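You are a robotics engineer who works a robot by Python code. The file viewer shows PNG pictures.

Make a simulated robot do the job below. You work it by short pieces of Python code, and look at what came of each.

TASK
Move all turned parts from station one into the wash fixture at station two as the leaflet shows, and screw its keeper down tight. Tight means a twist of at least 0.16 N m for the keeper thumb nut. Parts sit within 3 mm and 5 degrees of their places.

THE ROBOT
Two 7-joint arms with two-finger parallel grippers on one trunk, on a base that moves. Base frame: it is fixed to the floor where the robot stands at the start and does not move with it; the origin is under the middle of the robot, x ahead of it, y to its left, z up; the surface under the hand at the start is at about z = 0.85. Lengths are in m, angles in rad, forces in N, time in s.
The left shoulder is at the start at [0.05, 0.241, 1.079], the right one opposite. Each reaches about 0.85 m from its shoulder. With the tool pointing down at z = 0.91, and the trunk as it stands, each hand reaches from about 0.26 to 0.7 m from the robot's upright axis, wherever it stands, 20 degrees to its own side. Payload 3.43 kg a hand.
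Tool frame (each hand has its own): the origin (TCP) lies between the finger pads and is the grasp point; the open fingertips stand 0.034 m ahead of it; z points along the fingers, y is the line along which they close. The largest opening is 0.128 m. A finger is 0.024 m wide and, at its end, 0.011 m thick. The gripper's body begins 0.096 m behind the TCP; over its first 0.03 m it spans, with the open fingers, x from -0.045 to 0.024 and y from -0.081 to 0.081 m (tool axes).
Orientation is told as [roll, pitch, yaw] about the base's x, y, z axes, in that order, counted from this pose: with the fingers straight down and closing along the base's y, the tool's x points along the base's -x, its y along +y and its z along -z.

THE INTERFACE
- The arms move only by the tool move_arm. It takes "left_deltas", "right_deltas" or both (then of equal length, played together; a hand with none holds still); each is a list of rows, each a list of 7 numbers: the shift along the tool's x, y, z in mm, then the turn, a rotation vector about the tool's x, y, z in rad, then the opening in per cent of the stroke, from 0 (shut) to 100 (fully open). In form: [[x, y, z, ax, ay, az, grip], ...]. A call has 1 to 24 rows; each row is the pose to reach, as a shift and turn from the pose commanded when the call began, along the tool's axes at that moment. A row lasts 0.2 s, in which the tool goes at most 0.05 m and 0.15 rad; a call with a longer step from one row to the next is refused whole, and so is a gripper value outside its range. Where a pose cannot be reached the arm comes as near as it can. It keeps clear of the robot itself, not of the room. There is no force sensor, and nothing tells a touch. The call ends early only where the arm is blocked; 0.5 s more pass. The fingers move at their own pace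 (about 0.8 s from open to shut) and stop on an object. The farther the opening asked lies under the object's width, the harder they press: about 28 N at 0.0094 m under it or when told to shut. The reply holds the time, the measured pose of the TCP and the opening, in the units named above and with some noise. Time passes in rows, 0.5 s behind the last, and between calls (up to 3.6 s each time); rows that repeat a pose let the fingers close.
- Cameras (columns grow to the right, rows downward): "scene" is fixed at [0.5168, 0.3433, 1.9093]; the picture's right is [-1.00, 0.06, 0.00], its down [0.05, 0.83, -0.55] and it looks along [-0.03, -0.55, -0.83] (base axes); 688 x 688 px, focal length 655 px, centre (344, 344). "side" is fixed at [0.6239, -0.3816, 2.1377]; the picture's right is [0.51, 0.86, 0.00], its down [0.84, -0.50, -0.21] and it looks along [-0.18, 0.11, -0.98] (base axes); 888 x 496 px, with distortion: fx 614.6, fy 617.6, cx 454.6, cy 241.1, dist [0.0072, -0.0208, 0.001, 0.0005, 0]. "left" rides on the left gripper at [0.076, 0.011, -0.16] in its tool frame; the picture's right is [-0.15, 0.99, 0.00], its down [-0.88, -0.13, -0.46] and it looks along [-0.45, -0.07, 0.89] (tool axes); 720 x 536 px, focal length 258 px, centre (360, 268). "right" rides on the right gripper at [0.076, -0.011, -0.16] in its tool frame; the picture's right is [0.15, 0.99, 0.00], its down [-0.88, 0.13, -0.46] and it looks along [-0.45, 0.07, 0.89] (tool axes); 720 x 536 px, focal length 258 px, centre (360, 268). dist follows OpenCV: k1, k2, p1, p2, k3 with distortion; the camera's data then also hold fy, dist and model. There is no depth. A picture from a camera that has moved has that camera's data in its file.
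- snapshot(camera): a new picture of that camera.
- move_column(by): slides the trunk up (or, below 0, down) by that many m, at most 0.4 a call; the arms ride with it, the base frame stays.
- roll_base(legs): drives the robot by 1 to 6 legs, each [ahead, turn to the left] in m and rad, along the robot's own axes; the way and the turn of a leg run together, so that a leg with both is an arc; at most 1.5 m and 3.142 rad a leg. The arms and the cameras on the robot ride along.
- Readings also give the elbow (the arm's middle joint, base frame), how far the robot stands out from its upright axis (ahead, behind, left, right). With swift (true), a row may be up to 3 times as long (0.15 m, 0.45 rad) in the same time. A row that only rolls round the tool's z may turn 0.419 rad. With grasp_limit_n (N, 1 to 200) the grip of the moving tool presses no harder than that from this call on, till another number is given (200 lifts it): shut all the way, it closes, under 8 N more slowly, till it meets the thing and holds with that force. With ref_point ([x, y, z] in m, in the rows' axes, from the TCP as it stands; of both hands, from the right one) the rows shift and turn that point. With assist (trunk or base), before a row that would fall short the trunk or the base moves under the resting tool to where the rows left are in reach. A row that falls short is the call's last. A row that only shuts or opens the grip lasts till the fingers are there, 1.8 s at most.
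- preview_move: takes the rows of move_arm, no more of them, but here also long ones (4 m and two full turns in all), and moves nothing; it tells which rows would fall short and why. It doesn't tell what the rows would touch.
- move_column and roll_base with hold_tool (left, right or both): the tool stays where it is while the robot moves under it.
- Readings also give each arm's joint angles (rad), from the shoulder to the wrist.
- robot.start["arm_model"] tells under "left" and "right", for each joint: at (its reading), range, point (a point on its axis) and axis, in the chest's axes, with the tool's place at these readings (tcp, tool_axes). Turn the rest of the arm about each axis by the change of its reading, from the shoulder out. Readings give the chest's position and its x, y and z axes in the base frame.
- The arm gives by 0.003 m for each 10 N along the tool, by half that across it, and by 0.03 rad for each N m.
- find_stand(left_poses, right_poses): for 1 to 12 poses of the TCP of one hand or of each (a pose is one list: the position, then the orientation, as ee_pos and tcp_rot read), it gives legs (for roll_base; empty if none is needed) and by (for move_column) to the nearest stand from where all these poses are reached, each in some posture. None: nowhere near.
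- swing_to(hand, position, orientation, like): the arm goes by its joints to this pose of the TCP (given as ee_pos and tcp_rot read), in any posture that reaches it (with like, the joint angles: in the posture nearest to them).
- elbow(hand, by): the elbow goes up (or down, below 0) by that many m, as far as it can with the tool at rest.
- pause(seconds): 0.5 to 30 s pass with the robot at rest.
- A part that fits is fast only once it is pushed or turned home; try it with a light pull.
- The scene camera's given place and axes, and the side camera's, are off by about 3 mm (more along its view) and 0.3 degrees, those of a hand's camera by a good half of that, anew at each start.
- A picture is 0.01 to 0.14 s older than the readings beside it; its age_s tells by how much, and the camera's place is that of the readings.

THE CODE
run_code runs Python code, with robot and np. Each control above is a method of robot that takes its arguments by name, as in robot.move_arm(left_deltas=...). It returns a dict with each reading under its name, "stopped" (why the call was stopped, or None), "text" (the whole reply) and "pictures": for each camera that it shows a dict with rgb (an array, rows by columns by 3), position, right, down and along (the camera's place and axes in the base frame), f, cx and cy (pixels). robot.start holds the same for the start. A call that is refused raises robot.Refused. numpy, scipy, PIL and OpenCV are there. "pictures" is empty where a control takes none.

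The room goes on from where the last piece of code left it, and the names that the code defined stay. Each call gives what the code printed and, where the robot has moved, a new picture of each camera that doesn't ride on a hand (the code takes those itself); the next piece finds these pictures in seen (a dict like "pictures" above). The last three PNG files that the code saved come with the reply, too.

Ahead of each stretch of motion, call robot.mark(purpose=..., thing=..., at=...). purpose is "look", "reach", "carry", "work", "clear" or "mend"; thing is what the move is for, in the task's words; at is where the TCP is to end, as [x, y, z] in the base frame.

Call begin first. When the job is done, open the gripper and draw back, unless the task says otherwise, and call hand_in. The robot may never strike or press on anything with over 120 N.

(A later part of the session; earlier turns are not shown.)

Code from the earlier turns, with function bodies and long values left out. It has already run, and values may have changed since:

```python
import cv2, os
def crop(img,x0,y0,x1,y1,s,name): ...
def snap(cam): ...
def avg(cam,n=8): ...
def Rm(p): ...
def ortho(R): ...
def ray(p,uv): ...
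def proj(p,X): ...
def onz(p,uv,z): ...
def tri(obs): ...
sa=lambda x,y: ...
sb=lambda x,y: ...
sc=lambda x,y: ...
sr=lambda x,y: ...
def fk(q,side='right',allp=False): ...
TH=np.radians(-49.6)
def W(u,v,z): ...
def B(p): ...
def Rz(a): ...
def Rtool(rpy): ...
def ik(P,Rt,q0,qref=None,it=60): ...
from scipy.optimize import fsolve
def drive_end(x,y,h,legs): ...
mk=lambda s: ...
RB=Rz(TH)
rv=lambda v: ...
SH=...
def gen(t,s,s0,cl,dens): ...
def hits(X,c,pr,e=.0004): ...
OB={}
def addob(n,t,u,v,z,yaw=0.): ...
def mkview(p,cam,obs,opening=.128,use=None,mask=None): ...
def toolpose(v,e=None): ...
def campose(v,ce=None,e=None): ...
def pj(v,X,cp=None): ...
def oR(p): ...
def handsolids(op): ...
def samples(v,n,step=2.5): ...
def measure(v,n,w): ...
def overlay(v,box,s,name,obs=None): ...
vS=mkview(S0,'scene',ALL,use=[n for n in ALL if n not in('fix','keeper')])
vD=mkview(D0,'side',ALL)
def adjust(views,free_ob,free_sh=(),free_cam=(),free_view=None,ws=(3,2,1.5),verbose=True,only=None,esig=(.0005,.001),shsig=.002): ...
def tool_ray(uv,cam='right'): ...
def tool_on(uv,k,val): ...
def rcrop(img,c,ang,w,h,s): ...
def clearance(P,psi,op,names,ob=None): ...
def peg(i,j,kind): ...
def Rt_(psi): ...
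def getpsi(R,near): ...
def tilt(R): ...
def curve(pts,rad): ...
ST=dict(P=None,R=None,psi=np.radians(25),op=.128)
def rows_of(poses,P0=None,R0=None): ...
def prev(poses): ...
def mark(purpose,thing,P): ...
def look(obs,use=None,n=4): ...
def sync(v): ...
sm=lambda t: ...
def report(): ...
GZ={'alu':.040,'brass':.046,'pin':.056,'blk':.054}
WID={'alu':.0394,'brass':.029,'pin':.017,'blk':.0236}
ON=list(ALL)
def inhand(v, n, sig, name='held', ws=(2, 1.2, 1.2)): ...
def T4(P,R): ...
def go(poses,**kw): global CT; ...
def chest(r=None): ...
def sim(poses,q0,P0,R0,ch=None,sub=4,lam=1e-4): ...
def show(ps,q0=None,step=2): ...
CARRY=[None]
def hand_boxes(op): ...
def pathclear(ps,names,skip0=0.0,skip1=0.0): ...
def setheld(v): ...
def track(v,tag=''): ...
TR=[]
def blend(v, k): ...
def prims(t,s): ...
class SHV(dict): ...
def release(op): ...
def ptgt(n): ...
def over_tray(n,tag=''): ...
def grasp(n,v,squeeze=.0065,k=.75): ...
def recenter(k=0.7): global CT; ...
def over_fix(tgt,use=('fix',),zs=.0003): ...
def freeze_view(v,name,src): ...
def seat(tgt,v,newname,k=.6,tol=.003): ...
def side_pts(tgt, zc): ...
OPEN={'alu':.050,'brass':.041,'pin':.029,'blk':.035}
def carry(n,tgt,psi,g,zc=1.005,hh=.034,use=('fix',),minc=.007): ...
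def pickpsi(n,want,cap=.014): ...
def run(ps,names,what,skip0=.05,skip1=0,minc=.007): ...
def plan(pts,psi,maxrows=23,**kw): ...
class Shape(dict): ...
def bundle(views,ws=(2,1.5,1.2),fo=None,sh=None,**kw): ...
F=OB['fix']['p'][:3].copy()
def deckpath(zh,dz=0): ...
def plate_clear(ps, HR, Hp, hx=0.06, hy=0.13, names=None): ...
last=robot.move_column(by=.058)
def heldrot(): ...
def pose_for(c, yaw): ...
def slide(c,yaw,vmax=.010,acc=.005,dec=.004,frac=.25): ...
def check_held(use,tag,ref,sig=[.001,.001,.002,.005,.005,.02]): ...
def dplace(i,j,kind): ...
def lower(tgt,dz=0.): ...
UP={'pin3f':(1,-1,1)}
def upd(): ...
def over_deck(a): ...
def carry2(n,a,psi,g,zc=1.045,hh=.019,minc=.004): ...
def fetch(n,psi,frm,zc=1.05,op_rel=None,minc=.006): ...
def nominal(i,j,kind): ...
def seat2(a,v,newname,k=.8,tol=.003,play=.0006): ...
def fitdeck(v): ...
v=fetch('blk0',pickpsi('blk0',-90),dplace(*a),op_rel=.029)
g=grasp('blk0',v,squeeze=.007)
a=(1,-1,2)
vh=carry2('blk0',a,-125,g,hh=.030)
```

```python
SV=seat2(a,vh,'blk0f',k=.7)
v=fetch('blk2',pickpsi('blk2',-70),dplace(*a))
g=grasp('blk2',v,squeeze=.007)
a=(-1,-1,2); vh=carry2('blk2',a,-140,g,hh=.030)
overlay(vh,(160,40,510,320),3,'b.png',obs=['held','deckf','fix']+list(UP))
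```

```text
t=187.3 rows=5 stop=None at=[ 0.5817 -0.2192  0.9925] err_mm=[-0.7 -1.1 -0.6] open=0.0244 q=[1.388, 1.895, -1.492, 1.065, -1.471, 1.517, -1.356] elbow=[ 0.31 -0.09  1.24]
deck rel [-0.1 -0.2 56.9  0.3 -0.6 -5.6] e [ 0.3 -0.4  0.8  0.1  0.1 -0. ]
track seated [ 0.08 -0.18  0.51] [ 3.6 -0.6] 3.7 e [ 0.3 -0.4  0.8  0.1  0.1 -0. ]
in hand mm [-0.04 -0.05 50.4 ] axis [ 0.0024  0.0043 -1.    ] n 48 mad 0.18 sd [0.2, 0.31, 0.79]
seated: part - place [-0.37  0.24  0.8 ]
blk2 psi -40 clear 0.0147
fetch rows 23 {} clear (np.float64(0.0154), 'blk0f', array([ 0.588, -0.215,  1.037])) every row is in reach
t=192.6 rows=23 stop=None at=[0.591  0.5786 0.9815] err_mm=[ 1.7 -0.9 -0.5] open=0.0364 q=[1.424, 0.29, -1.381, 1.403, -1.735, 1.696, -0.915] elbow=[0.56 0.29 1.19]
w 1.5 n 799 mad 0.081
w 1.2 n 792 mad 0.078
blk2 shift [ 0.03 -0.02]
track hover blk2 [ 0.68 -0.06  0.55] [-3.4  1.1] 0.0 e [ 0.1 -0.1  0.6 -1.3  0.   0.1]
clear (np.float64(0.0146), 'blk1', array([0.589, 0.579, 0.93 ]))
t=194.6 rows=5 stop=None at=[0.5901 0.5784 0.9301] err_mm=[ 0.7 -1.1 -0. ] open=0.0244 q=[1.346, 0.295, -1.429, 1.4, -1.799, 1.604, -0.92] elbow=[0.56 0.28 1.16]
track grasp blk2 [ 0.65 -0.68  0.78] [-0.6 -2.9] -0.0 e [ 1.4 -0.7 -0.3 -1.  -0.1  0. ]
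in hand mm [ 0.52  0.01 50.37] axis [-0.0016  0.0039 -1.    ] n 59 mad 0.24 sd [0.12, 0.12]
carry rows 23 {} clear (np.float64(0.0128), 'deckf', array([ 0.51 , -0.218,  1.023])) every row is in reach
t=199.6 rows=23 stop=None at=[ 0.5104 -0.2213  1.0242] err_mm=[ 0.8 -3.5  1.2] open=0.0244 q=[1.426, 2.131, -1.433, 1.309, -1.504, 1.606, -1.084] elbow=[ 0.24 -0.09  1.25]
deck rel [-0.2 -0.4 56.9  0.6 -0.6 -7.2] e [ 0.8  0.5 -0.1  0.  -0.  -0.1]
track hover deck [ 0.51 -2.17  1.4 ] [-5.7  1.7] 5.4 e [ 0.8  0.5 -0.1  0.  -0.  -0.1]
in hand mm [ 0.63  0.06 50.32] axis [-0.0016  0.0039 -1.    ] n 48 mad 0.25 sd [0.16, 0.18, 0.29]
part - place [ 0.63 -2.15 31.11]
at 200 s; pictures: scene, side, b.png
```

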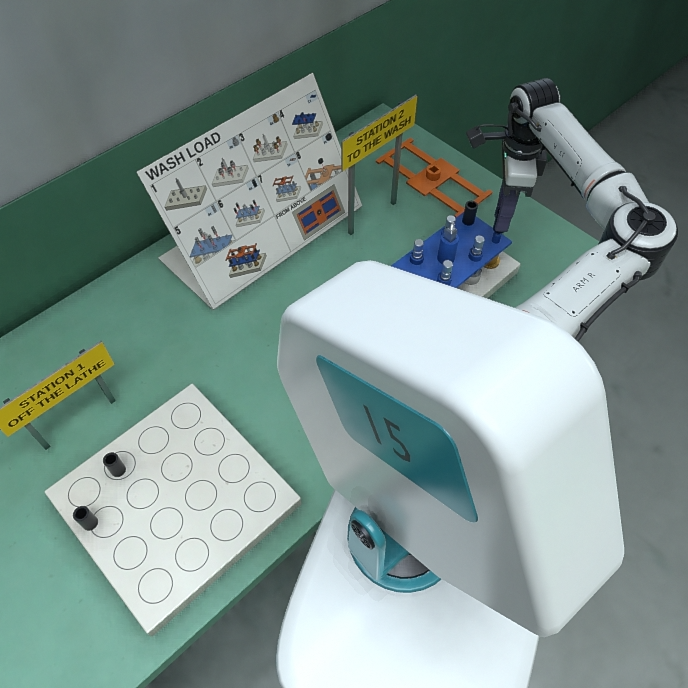

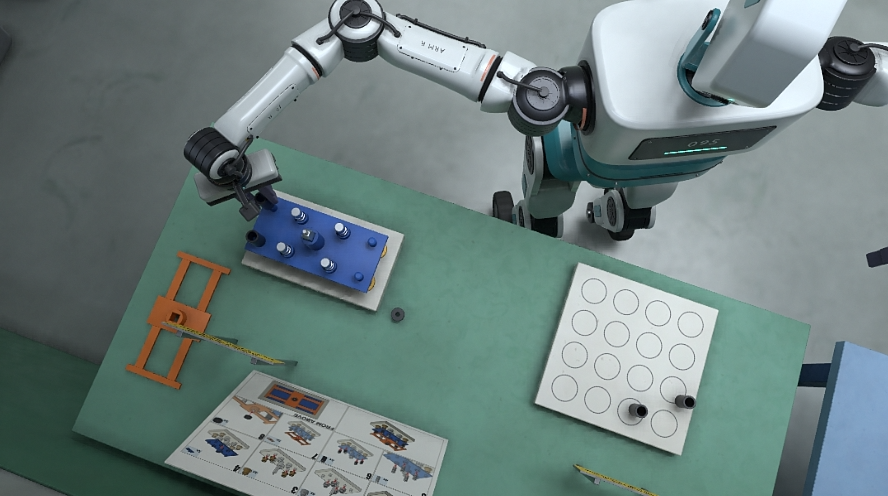

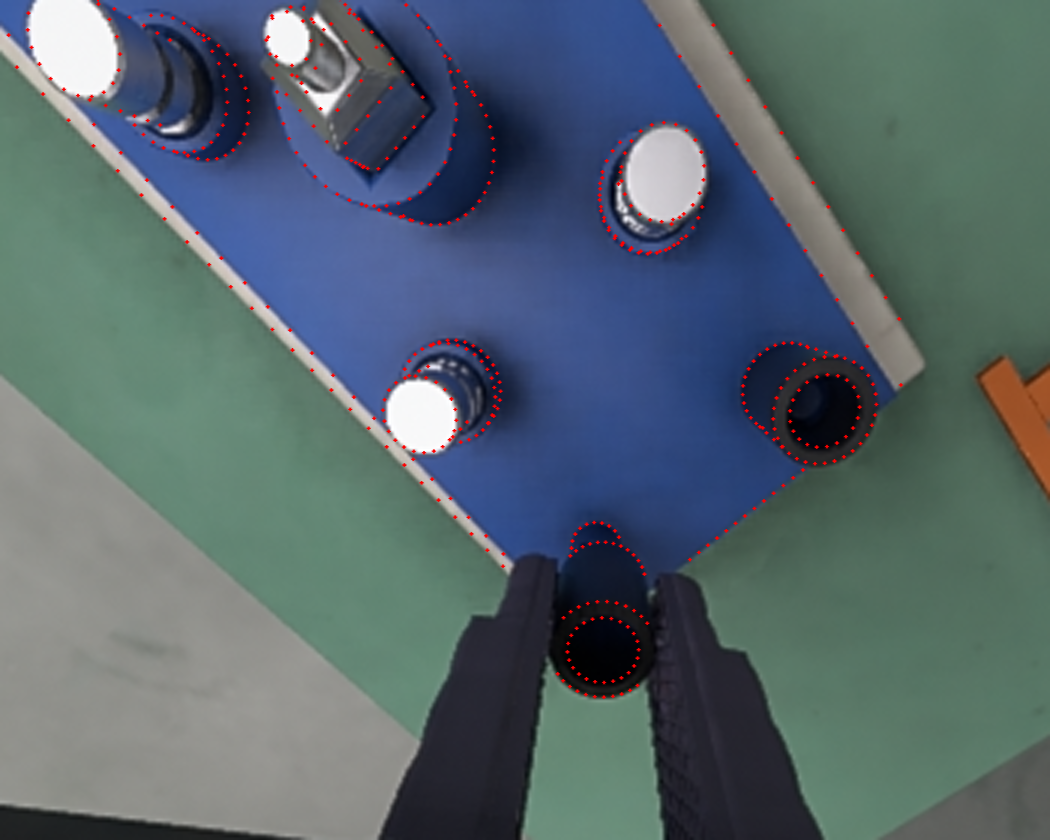

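```python
SV=seat2(a,vh,'blk2f',k=.7,play=.0003)
v=fetch('blk1',pickpsi('blk1',-95),dplace(*a))
g=grasp('blk1',v,squeeze=.007)
a=(-1,1,2); vh=carry2('blk1',a,-195,g,hh=.030)
overlay(vh,(210,40,600,320),3,'b.png',obs=['held','deckf','fix']+list(UP))
```

```text
ease by [ 1.06 -0.36  0.  ]
t=200.8 rows=5 stop=None at=[ 0.5109 -0.2183  0.9927] err_mm=[ 0.6 -0.1 -0.3] open=0.0244 q=[1.45, 2.135, -1.538, 1.325, -1.489, 1.517, -1.068] elbow=[ 0.24 -0.09  1.24]
deck rel [-0.  -0.3 56.9  4.8 -1.6 -1.9] e [-0.6  0.3 -0.  -0.5  0.2  0.1]
track seated [ 0.35 -1.19  1.28] [-3.6 -3.1] -5.4 e [-0.6  0.3 -0.  -0.5  0.2  0.1]
in hand mm [ 0.81  0.07 49.89] axis [-0.0016  0.0039 -1.    ] n 50 mad 0.18 sd [0.24, 0.27, 0.79]
seated: part - place [0.7  0.41 1.22]
blk1 psi -95 clear 0.0547
fetch rows 24 {} clear (np.float64(0.0139), 'blk2f', array([ 0.503, -0.216,  1.035])) every row is in reach
t=206.4 rows=24 stop=None at=[0.6484 0.5878 0.9832] err_mm=[ 0.9 -1.2  1.2] open=0.0363 q=[1.44, 0.22, -1.361, 1.124, -1.766, 1.676, -0.166] elbow=[0.55 0.3  1.19]
w 1.5 n 693 mad 0.091
w 1.2 n 687 mad 0.085
blk1 shift [-0.12 -0.04]
track hover blk1 [ 1.57 -0.56  0.02] [-1.6 -0.8] -2.1 e [ 0.2  0.6 -0.7  0.3  1.8  0.5]
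clear (np.float64(0.0547), 'blk3', array([0.647, 0.589, 0.93 ]))
t=208.3 rows=5 stop=None at=[0.6478 0.5879 0.9313] err_mm=[ 0.5 -1.1  1.2] open=0.0242 q=[1.361, 0.216, -1.401, 1.107, -1.81, 1.587, -0.176] elbow=[0.55 0.3  1.17]
track grasp blk1 [ 1.36 -1.02  0.37] [-0.3 -0.9] -3.0 e [-0.1 -1.6  0.9 -0.5  2.5 -1. ]
in hand mm [ 0.69  0.18 50.35] axis [ 0.0009  0.0002 -1.    ] n 50 mad 0.19 sd [0.14, 0.1]
carry rows 20 {} clear (np.float64(0.0128), 'deckf', array([ 0.511, -0.003,  1.024])) every row is in reach
t=212.7 rows=20 stop=None at=[ 0.5133 -0.0045  1.0241] err_mm=[ 1.8 -1.1  0.6] open=0.0241 q=[1.442, 2.182, -1.403, 2.089, -1.475, 1.592, 0.613] elbow=[ 0.22 -0.09  1.25]
deck rel [-0.2 -0.4 56.9  6.6 -2.   2.1] e [ 0.4  0.6  0.2 -0.7  0.2  0.1]
track hover deck [ 0.07 -0.29 -0.79] [-1.7  2.9] 1.5 e [ 0.4  0.6  0.2 -0.7  0.2  0.1]
in hand mm [ 0.39  0.14 50.24] axis [ 0.0009  0.0002 -1.    ] n 55 mad 0.29 sd [0.17, 0.15, 0.29]
part - place [ 0.37  0.12 29.02]
at 213 s; pictures: scene, side, b.png
```

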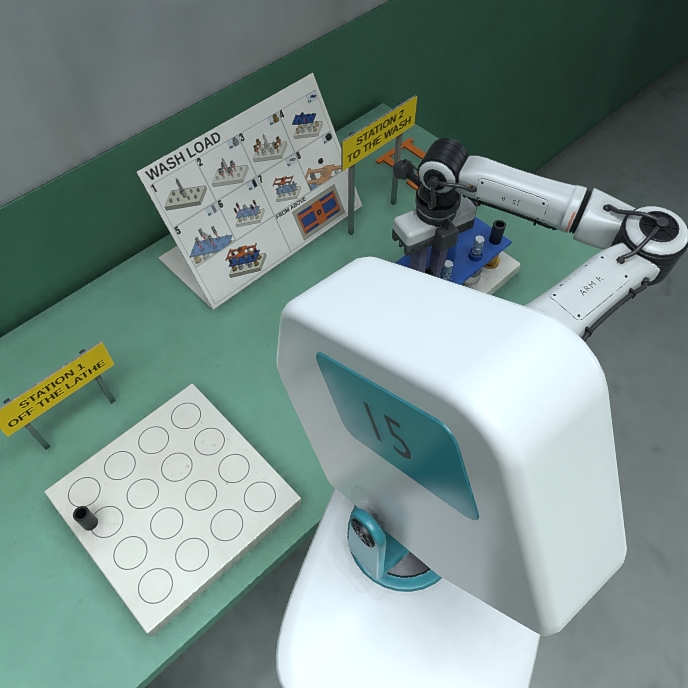

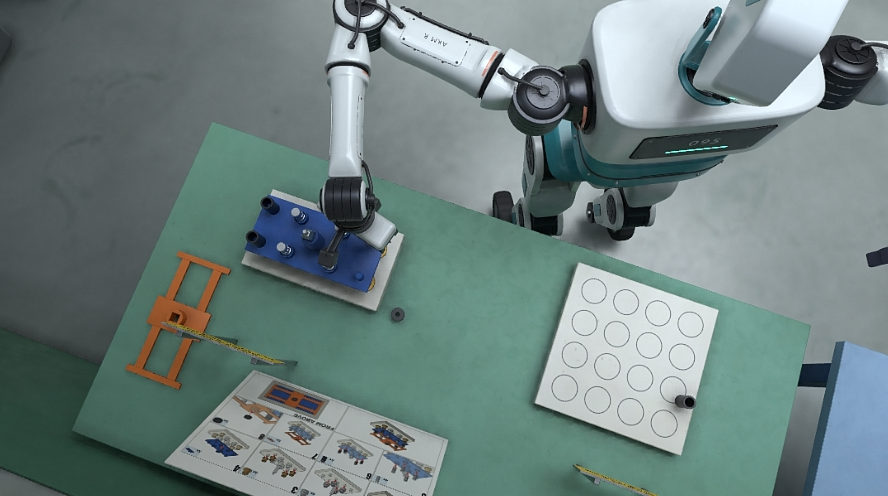

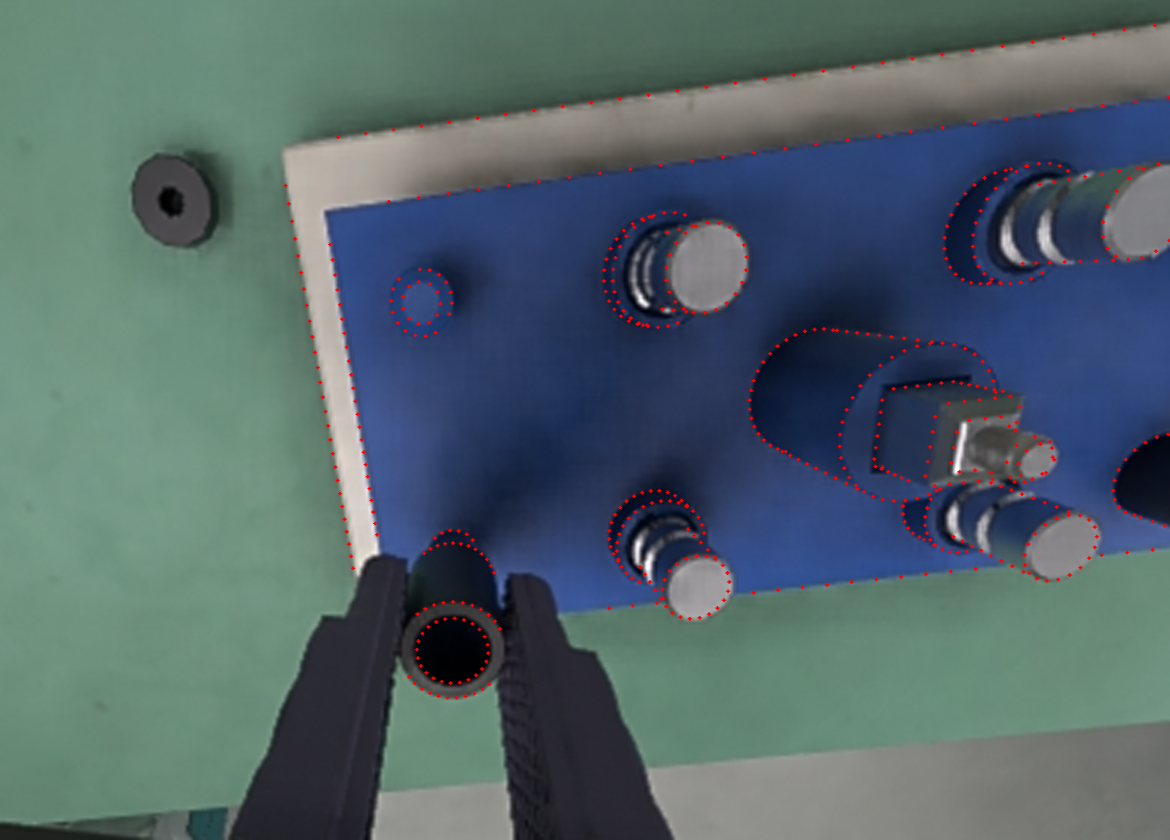

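```python
SV=seat2(a,vh,'blk1f',k=.7,play=.0003)
v=fetch('blk3',pickpsi('blk3',-110),dplace(*a))
g=grasp('blk3',v,squeeze=.007)
a=(1,1,2); vh=carry2('blk3',a,-205,g,hh=.030)
overlay(vh,(210,40,600,320),3,'b.png',obs=['held','deckf','fix']+list(UP))
```

```text
t=214.1 rows=5 stop=None at=[ 0.5122 -0.006   0.9945] err_mm=[ 1.1 -2.4  0.9] open=0.0241 q=[1.424, 2.183, -1.494, 2.094, -1.517, 1.492, 0.611] elbow=[ 0.23 -0.09  1.25]
deck rel [-0.1 -0.3 56.9 -0.7 -0.1  1.4] e [-0.   0.3  0.   0.1  0.   0. ]
track seated [ 0.47 -0.59 -0.35] [-1.4  4.3] -1.1 e [-0.   0.3  0.   0.1  0.   0. ]
in hand mm [ 0.98  0.06 48.94] axis [ 0.0009  0.0002 -1.    ] n 58 mad 0.28 sd [0.36, 0.14, 0.8]
seated: part - place [ 0.79 -0.55  2.21]
blk3 psi -110 clear 1
fetch rows 20 {} clear (np.float64(0.0154), 'blk1f', array([0.513, 0.004, 1.037])) every row is in reach
t=218.8 rows=20 stop=None at=[0.6014 0.67   0.9829] err_mm=[-0.4 -1.2  0.9] open=0.0364 q=[1.504, -0.044, -1.468, 0.902, -1.696, 1.613, 0.155] elbow=[0.52 0.38 1.21]
w 1.5 n 307 mad 0.082
w 1.2 n 294 mad 0.074
blk3 shift [ 0.04 -0.04]
track hover blk3 [-0.84 -0.82  0.13] [-1.3 -5.2] 0.6 e [ 0.9  0.7 -1.6  0.9  0.6  0.6]
clear (1, None, None)
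t=220.7 rows=5 stop=None at=[0.6039 0.6704 0.9319] err_mm=[ 2.1 -0.8  1.8] open=0.0239 q=[1.422, -0.061, -1.504, 0.845, -1.726, 1.529, 0.117] elbow=[0.52 0.38 1.18]
track grasp blk3 [ 1.13 -0.85  0.79] [0.5 0.8] 0.7 e [ 0.8  0.7  0.8  0.4  0.3 -0.4]
in hand mm [-0.33  0.24 50.69] axis [-0.0002 -0.0049 -1.    ] n 46 mad 0.14 sd [0.15, 0.11]
carry rows 20 {} clear (np.float64(0.0132), 'deckf', array([ 0.584, -0.004,  1.023])) every row is in reach
t=225.3 rows=20 stop=None at=[ 0.5831 -0.0052  1.0221] err_mm=[-1.  -1.2 -1.2] open=0.0239 q=[1.442, 1.953, -1.395, 1.859, -1.506, 1.609, 0.784] elbow=[ 0.29 -0.09  1.25]
deck rel [-0.2 -0.2 56.9 -0.  -0.1  2.9] e [ 1.  -0.4  0.5 -0.1 -0.1  0.2]
track hover deck [-0.09 -0.13 -1.25] [ 2.7 -2.3] 0.8 e [ 1.  -0.4  0.5 -0.1 -0.1  0.2]
in hand mm [-0.58  0.43 50.6 ] axis [-0.0002 -0.0049 -1.    ] n 55 mad 0.46 sd [0.18, 0.15, 0.29]
part - place [-0.46  0.05 28.66]
at 225 s; pictures: scene, side, b.png
```

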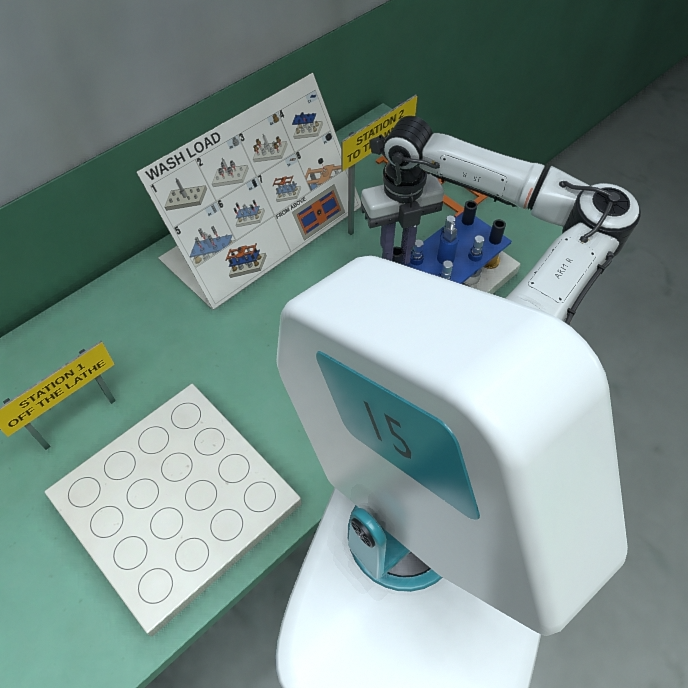

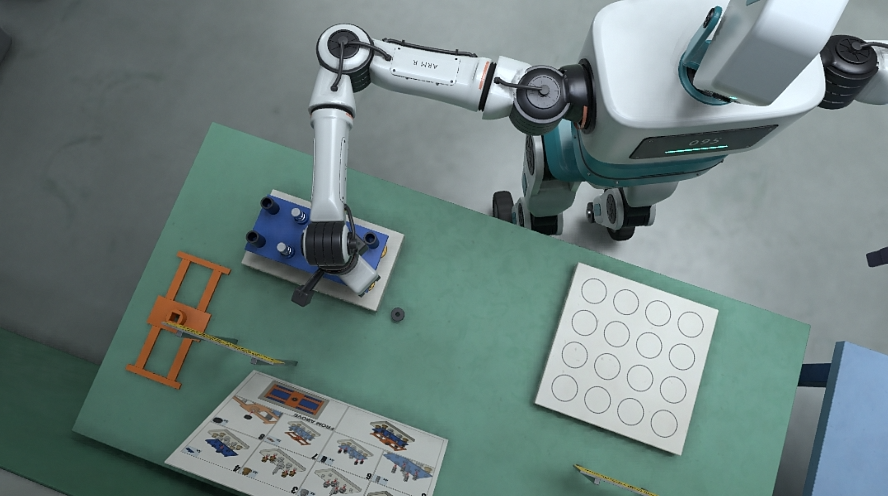

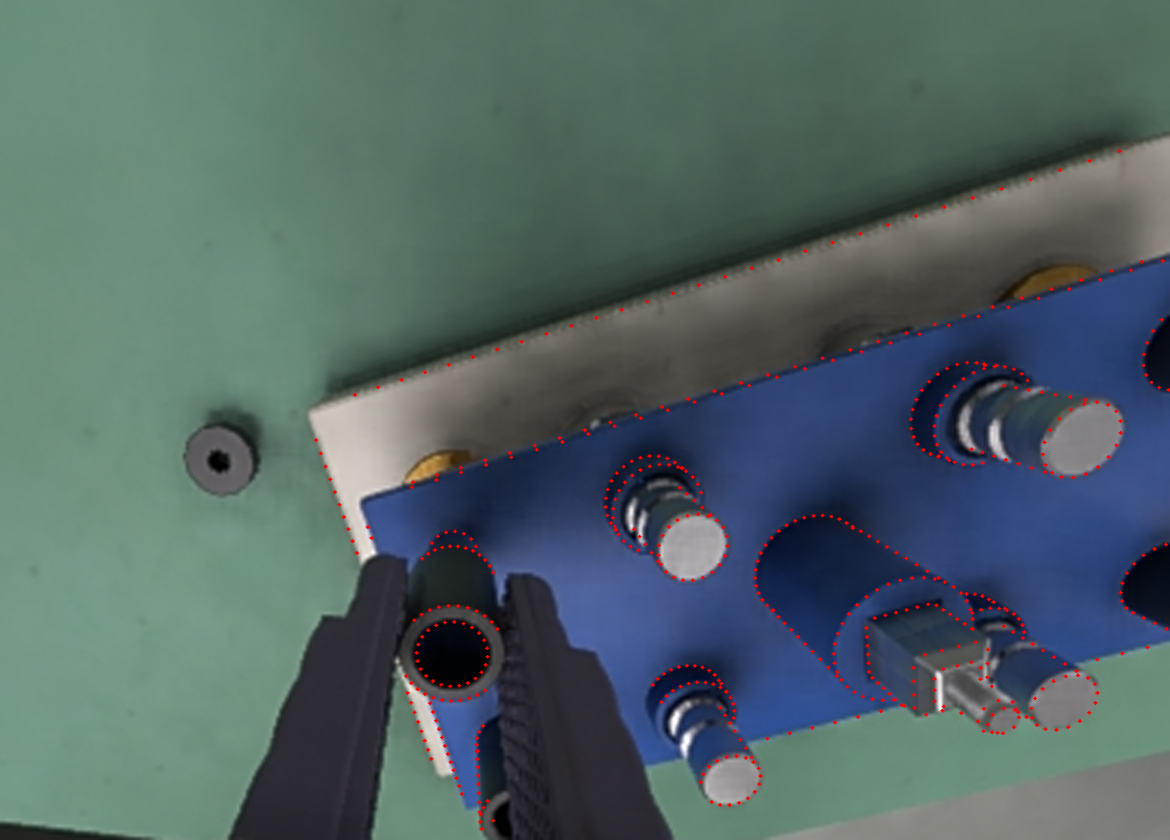

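```python
SV=seat2(a,vh,'blk3f',k=.7,play=.0003)
# the sign, from the first pictures
def bray(v,uv):
    pos,R=campose(v); K=np.array([[v['f'],0,v['cx']],[0,v['fy'],v['cy']],[0,0,1.]])
    n_=cv2.undistortPoints(np.array(uv,float).reshape(1,1,2),K,None if v['dist'] is None else np.array(v['dist'],float)).ravel()
    d=R.T@np.array([*n_,1.]); return pos,d/np.linalg.norm(d)
def bon(v,uv,k,val):
    o,d=bray(v,uv); return o+d*(val-o[k])/d[k]
sd_=lambda x,y:(200+x/4-.5,80+y/4-.5); sc_=lambda x,y:(110+x/3.5-.5,170+y/3.5-.5)
print('legs',bon(vD,sc_(445,600),2,.852),bon(vD,sc_(655,676),2,.852),bon(vS,sd_(603,612),2,.852))
for uv in[(868,60),(862,178),(570,240),(567,365)]: print(bon(vS,sd_(*uv),0,.777))
K=OB['keeper']['p'][:3]; Nn=OB['nut']['p'][:3]; print(K,Nn)
c,Rc=chest(); print(c,np.degrees(np.arctan2(Rc[1,0],Rc[0,0])))
for ub,vb,h in[(.06,-.09,62),(.07,-.06,55),(.05,-.14,70)]:
    Rb=Rz(np.radians(h)); cc=np.array([ub,vb,1.225]); print('stand',ub,vb,h,'shoulder',cc+Rb@np.array([.05,-.241,0]))
    for nm,t,psi in[('keeper',K+[0,0,.04],-270),('post hi',F+[0,0,.225],-180),('nut on',F+[0,0,.185],-180),('nut',Nn+[0,0,.037],-120)]:
        q,e,pts=ik(Rb.T@(t-cc),Rb.T@Rt_(np.radians(psi)),last['right_joint angles'])
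        print('  ',nm,round(e,4),np.round(q,2),np.round(cc+Rb@pts[3],2))
```

```text
t=226.5 rows=5 stop=None at=[ 0.5831 -0.0053  0.9942] err_mm=[-0.9 -1.5  0.9] open=0.0239 q=[1.408, 1.948, -1.464, 1.857, -1.524, 1.511, 0.784] elbow=[ 0.3  -0.09  1.25]
deck rel [-0.2 -0.3 56.9 -0.4  0.2  1.4] e [ 0.4  0.1 -0.5  0.1 -0.1  0.1]
track seated [ 0.87 -0.21 -0.27] [ 4.2 -0.9] 0.4 e [ 0.4  0.1 -0.5  0.1 -0.1  0.1]
in hand mm [ 0.    0.29 48.85] axis [-0.0002 -0.0049 -1.    ] n 54 mad 0.38 sd [0.39, 0.19, 0.88]
seated: part - place [ 1.19 -0.07  2.34]
legs [ 0.7824 -0.2145  0.852 ] [ 0.7827 -0.081   0.852 ] [ 0.784  -0.0841  0.852 ]
[ 0.777  -0.2534  1.1182]
[ 0.777  -0.2587  1.0467]
[ 0.777  -0.0534  1.1229]
[ 0.777  -0.0511  1.0508]
[ 0.7787 -0.3466  0.8509] [0.6232 0.0814 0.8509]
[0.1093 0.4158 1.2289] 25.010942514419057
stand 0.06 -0.09 62 shoulder [ 0.2963 -0.159   1.225 ]
   keeper 0.0 [ 0.76  1.94 -1.65  1.2  -0.89  0.95  1.67] [ 0.53 -0.36  1.29]
   post hi 0.0 [ 0.91  2.25 -0.73  2.32 -1.09  1.51  1.31] [ 0.45 -0.4   1.35]
   nut on 0.0 [ 0.92  2.22 -0.87  2.37 -1.2   1.41  1.34] [ 0.46 -0.4   1.34]
   nut 0.0 [ 1.18  1.3  -1.43  1.77 -1.72  1.36  0.51] [ 0.6  -0.21  1.19]
stand 0.07 -0.06 55 shoulder [ 0.2961 -0.1573  1.225 ]
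   keeper 0.0 [ 0.7   1.86 -1.47  1.19 -1.01  1.01  1.71] [ 0.52 -0.37  1.28]
   post hi 0.0 [ 0.77  2.19 -0.59  2.32 -1.07  1.47  1.29] [ 0.45 -0.39  1.36]
   nut on 0.0 [ 0.78  2.15 -0.72  2.37 -1.19  1.38  1.32] [ 0.46 -0.39  1.35]
   nut 0.0 [ 1.25  1.18 -1.5   1.77 -1.73  1.38  0.51] [ 0.6  -0.21  1.18]
stand 0.05 -0.14 70 shoulder [ 0.2936 -0.1754  1.225 ]
   keeper 0.0 [ 0.89  2.03 -1.82  1.22 -0.87  0.93  1.7 ] [ 0.53 -0.36  1.3 ]
   post hi 0.0 [ 0.98  2.28 -0.81  2.3  -1.1   1.53  1.37] [ 0.47 -0.4   1.34]
   nut on 0.0 [ 1.    2.26 -0.95  2.35 -1.21  1.43  1.4 ] [ 0.48 -0.4   1.34]
   nut 0.0 [ 1.12  1.38 -1.37  1.71 -1.69  1.34  0.52] [ 0.6  -0.21  1.19]
at 227 s; pictures: scene, side
```

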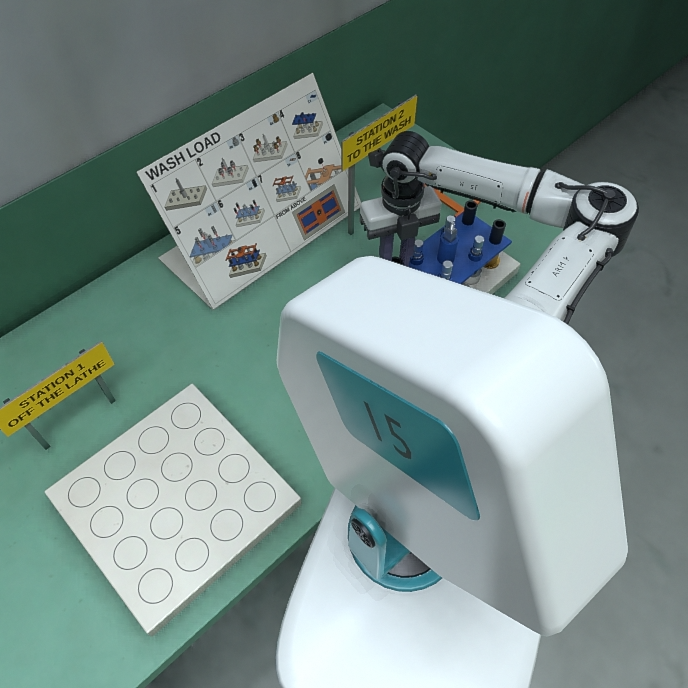

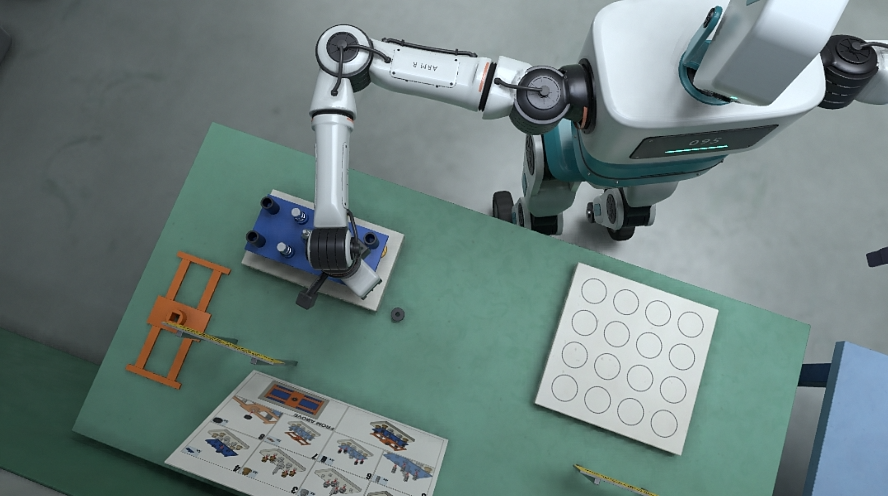

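```python
blend(SV,.3); P=ST['P']; rel=release(.036); op0=ST['op']; ST['op']=.036
ps=rel+plan([[P[0],P[1],1.07],[.48,.03,1.10]],np.radians(-235),op=.048,op_s=.06,rad=[(.03,.05)],s0=.055,s1=0.0001); ST['op']=op0
f=run(ps,[m for m in ON if m!='tray'],'retreat',skip0=.04)
x,y,h=last['robot x, y, heading']; goal=RB@np.array([.05,-.09,0]); gh=TH+np.radians(62)
mk=lambda s:[[-.10,s[0]],[-s[1],0.0],[-.06,gh-h-s[0]]]
s=fsolve(lambda s:drive_end(x,y,h,mk(s))[:2]-goal[:2],[1.1,.35]); legs=[[float(a),float(b)] for a,b in mk(s)]; print(legs)
rel_h=Rz(-h)@(RB@ps[-1][0]-np.array([x,y,0]))
for k in range(3):
    for t in(.25,.5,.75,1):
        e=drive_end(x,y,h,legs[:k]+[[legs[k][0]*t,legs[k][1]*t]]); b=np.array([e[0],e[1],0])
        print(np.round(B(b)[:2],3),round(np.degrees(e[2]-TH)),'hand',np.round(B(b+Rz(e[2])@rel_h),3))
mark('clear','black sleeve',ps[-1][0]); f()
v=look(ON,use=['deckf']); fitdeck(v)
for n in UP:
    p0=OB[n]['p'].copy(); v2=dict(v); v2['use']=[n]
    Ms,_=adjust([v2],{n:[.001,.001,.003,0,0,0]},ws=(2,1.2),verbose=False); print(n,np.round((OB[n]['p']-p0)[:3]*1000,1),[len(m['r']) for m in Ms]); OB[n]['p']=p0
overlay(v,(160,0,720,330),2.4,'a.png',obs=['deckf','fix']+list(UP))
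```

```text
retreat rows 9 {} clear (np.float64(0.0192), 'blk3f', array([ 0.582, -0.003,  1.037])) every row is in reach
[[-0.1, 1.149327360033787], [-0.3671498813325324, 0.0], [-0.06, -0.5049065327864901]]
[0.087 0.401] 42 hand [0.553 0.138 1.1  ]
[0.071 0.382] 58 hand [0.593 0.261 1.1  ]
[0.061 0.36 ] 74 hand [0.596 0.391 1.1  ]
[0.058 0.335] 91 hand [0.561 0.517 1.1  ]
[0.059 0.243] 91 hand [0.563 0.425 1.1  ]
[0.061 0.151] 91 hand [0.564 0.333 1.1  ]
[0.062 0.059] 91 hand [0.566 0.241 1.1  ]
[ 0.064 -0.032] 91 hand [0.567 0.15  1.1  ]
[ 0.063 -0.047] 84 hand [0.586 0.07  1.1  ]
[ 0.061 -0.062] 76 hand [ 0.594 -0.012  1.1  ]
[ 0.056 -0.076] 69 hand [ 0.591 -0.093  1.1  ]
[ 0.05 -0.09] 62 hand [ 0.579 -0.174  1.1  ]
t=229.1 rows=9 stop=None at=[0.4815 0.0276 1.0994] err_mm=[ 1.5 -2.4 -0.6] open=0.048 q=[1.304, 2.255, -1.051, 2.196, -1.25, 1.717, 1.405] elbow=[ 0.21 -0.08  1.29]
deck rel [-0.2 -0.2 56.8  0.2 -0.6 -0.7] e [ 0.8 -0.8  1.5 -0.5 -0.3  0.1]
pin3f [0. 0. 0.] []
pin2f [-0.4 -0.2  0.6] [19]
pin1f [-0.  -0.3  0.3] [21]
pin0f [ 0.3  0.  -0.5] [21]
blk0f [0. 0. 0.] []
blk2f [0. 0. 0.] []
blk1f [ 0.4 -0.4  4.7] [55]
blk3f [-0.   0.   3.9] [50]
at 229 s; pictures: scene, side, a.png
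```

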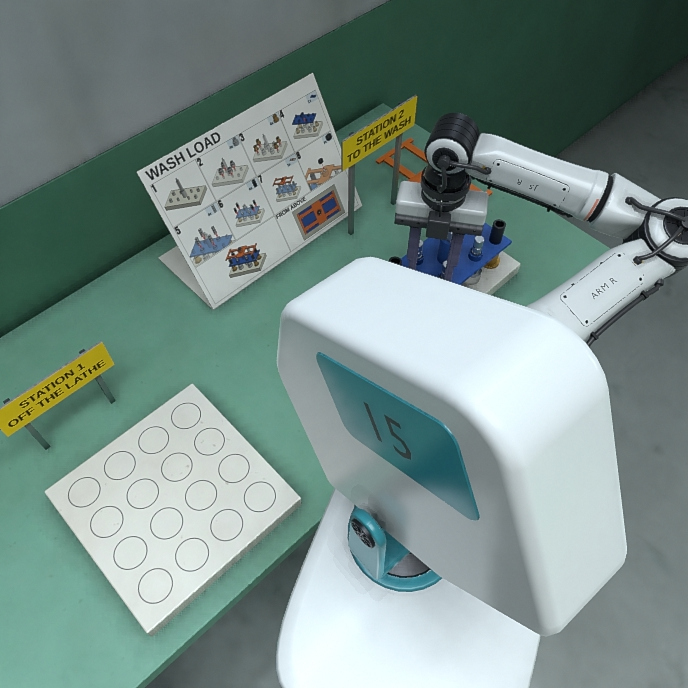

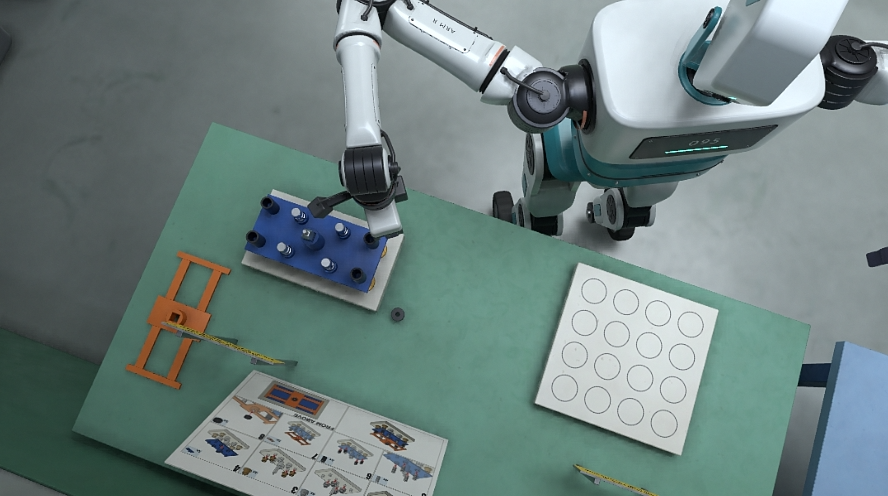

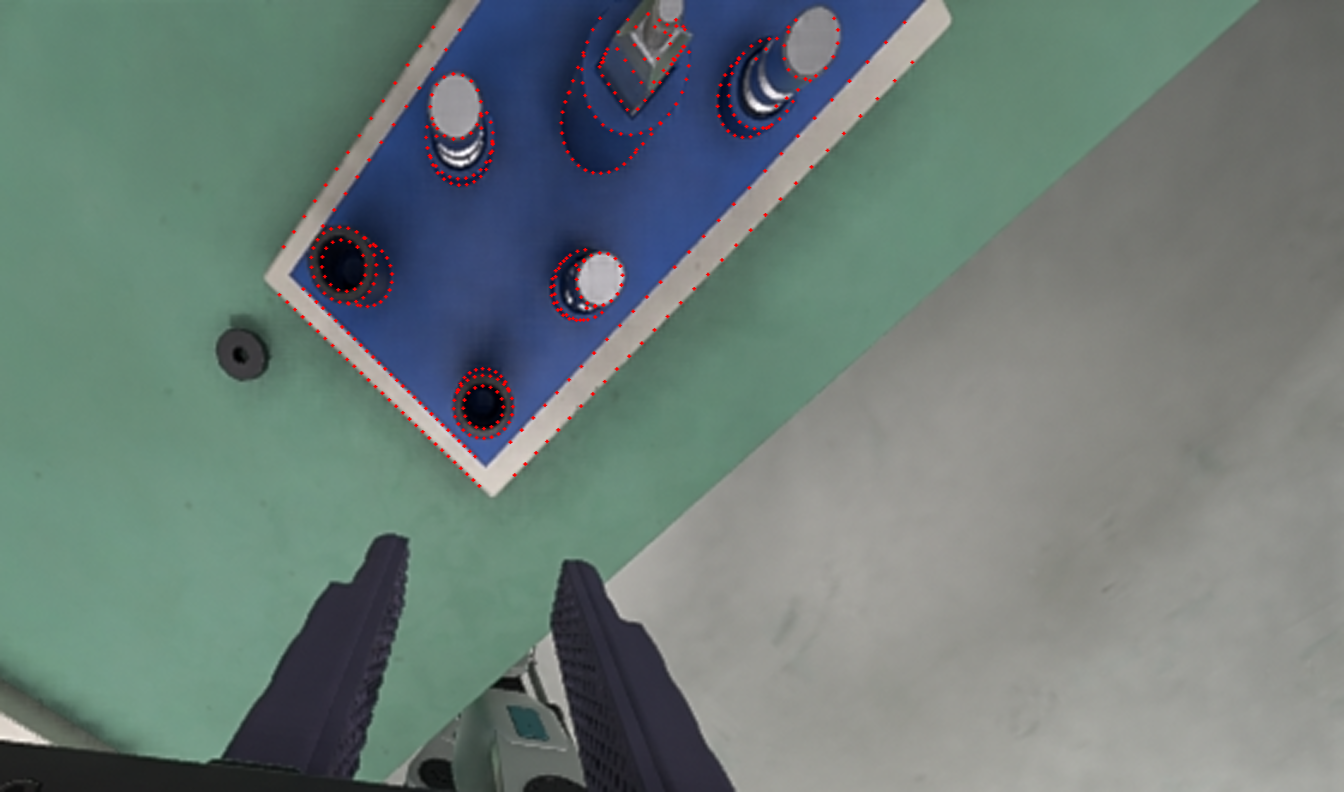

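```python
vDn=mkview(avg('side'),'side',ON,use=list(UP)); 
for n in['blk0f','blk2f','blk1f','blk3f']:
    p0=OB[n]['p'].copy(); vs=[]
    for q in [v,vDn]+([SV,vh] if n!='blk3f' else []):
        v2=dict(q); v2['use']=[n]; v2['obs']=[m for m in q['obs'] if m!='held']; vs.append(v2)
    Ms,sd=adjust(vs,{n:[.0006,.0006,.003,0,0,0]},ws=(2,1.2),verbose=False); print(n,np.round((OB[n]['p']-p0)[:3]*1000,1),[len(m['r']) for m in Ms],[round(float(x)*1000,2) for x in sd.values()]); OB[n]['p']=p0
overlay(v,(280,80,400,200),8,'a.png',obs=['deckf']+list(UP)); overlay(vDn,(235,180,410,310),7,'b.png',obs=list(UP))
```

```text
blk0f [-0.2  0.3  0.9] [35, 58, 74] [0.12, 0.3, 0.31]
blk2f [0.6 0.  0.9] [34, 75, 68] [0.21, 0.28, 0.28]
blk1f [ 0.3 -0.4  1.7] [54, 32, 9, 17] [0.18, 0.11, 0.76]
blk3f [0.4 0.4 0.7] [49, 33] [0.18, 0.15, 0.94]
at 229 s; pictures: a.png, b.png
```

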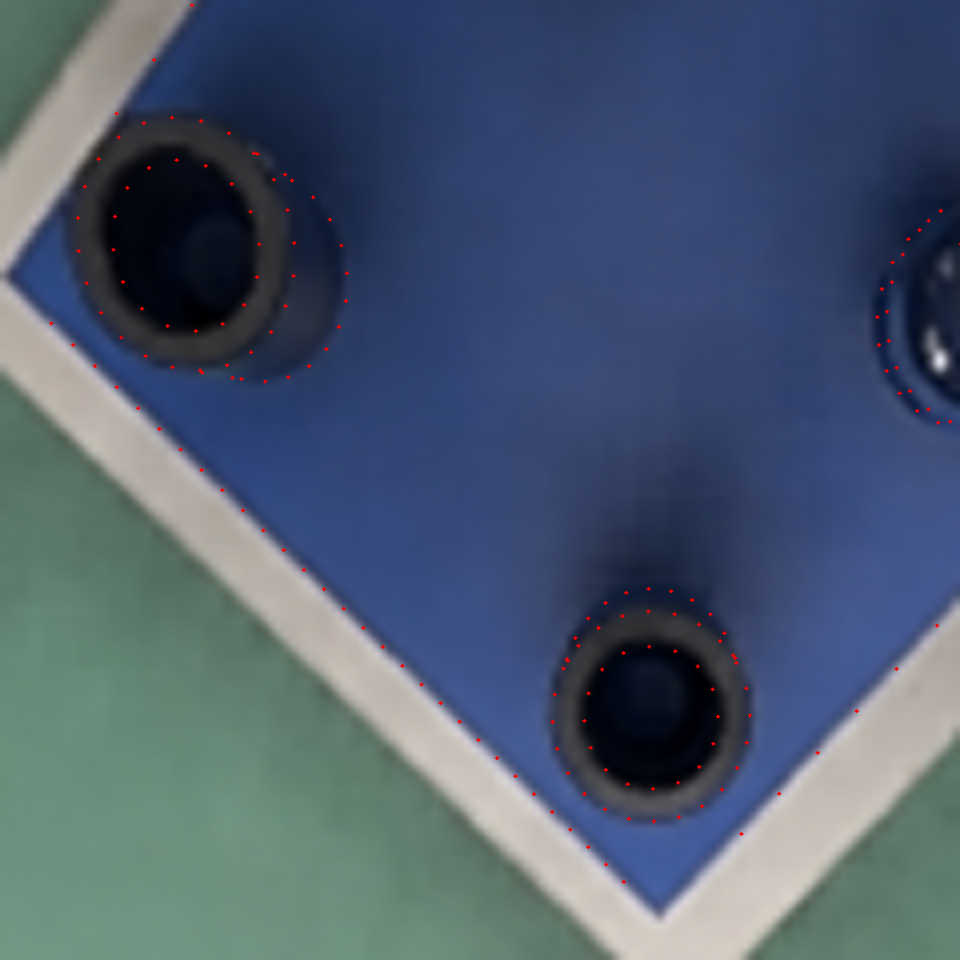

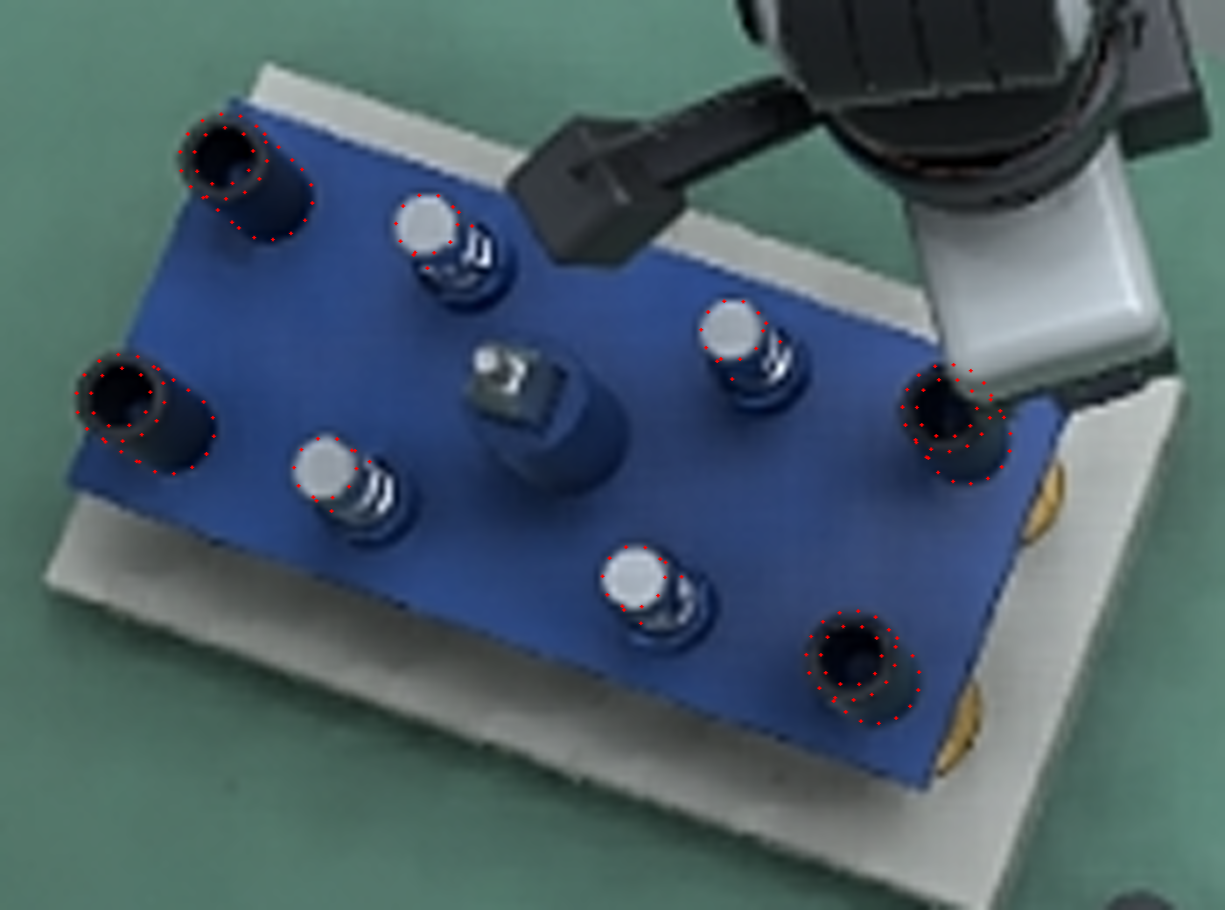

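```python
SH['blk'].update(h=.0458,rb=.0085)
c0,Rc0=chest(); old=last
mark('reach','keeper',K+[0,0,.04])
last=robot.roll_base(legs=legs); print(last['text'])
c,Rc=chest(); print(c,np.degrees(np.arctan2(Rc[1,0],Rc[0,0])))
v=look(ON,use=['deckf','fix','keeper']); adjust([v],{},(),(),True,ws=(6,4,2,1.2),esig=(.0015,.0015))
P,R=toolpose(v); print(P,np.degrees(getpsi(R,-3.4)),tilt(R),v['e']*1000)
overlay(v,(0,0,720,330),2,'a.png',obs=['deckf','fix','keeper']+list(UP))
```

```text
time_s: 236.1
left_ee_pos: [0.2022, 0.3523, 1.1224]
left_tcp_rot: [-0.001, 0.0, 0.255]
left_opening: 0.1278
left_joint angles: [1.831, 1.435, -1.393, 2.058, -1.325, 1.934, -2.47]
left_elbow: [-0.0606, 0.4501, 1.2436]
right_ee_pos: [0.2679, -0.557, 1.1001]
right_tcp_rot: [-0.001, 0.001, 2.001]
right_opening: 0.048
right_joint angles: [1.302, 2.257, -1.051, 2.196, -1.25, 1.716, 1.403]
right_elbow: [-0.0208, -0.6128, 1.283]
trunk travel left (down, up): [-0.399, 0.002]
robot x, y, heading: [-0.0261, -0.1091, 0.254]
stands out: [0.386, 0.28, 0.608, 0.607]
chest position: [-0.028, -0.1072, 1.2277]
chest axes: [[0.9678, 0.2518, 0.0002], [-0.2518, 0.9678, 0.0001], [-0.0001, -0.0001, 1.0]]
[ 0.0635 -0.0908  1.2277] 64.18375341063393
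w 6 n 557 mad 0.337
w 4 n 557 mad 0.331
w 2 n 556 mad 0.263
w 1.2 n 526 mad 0.219
[ 0.5967 -0.1558  1.0993] -195.68368149176587 [ 0.0017 -0.0017] [ 0.7557  0.4841 -0.8835  0.8974 -0.4861  0.634 ]
at 236 s; pictures: scene, side, a.png
```

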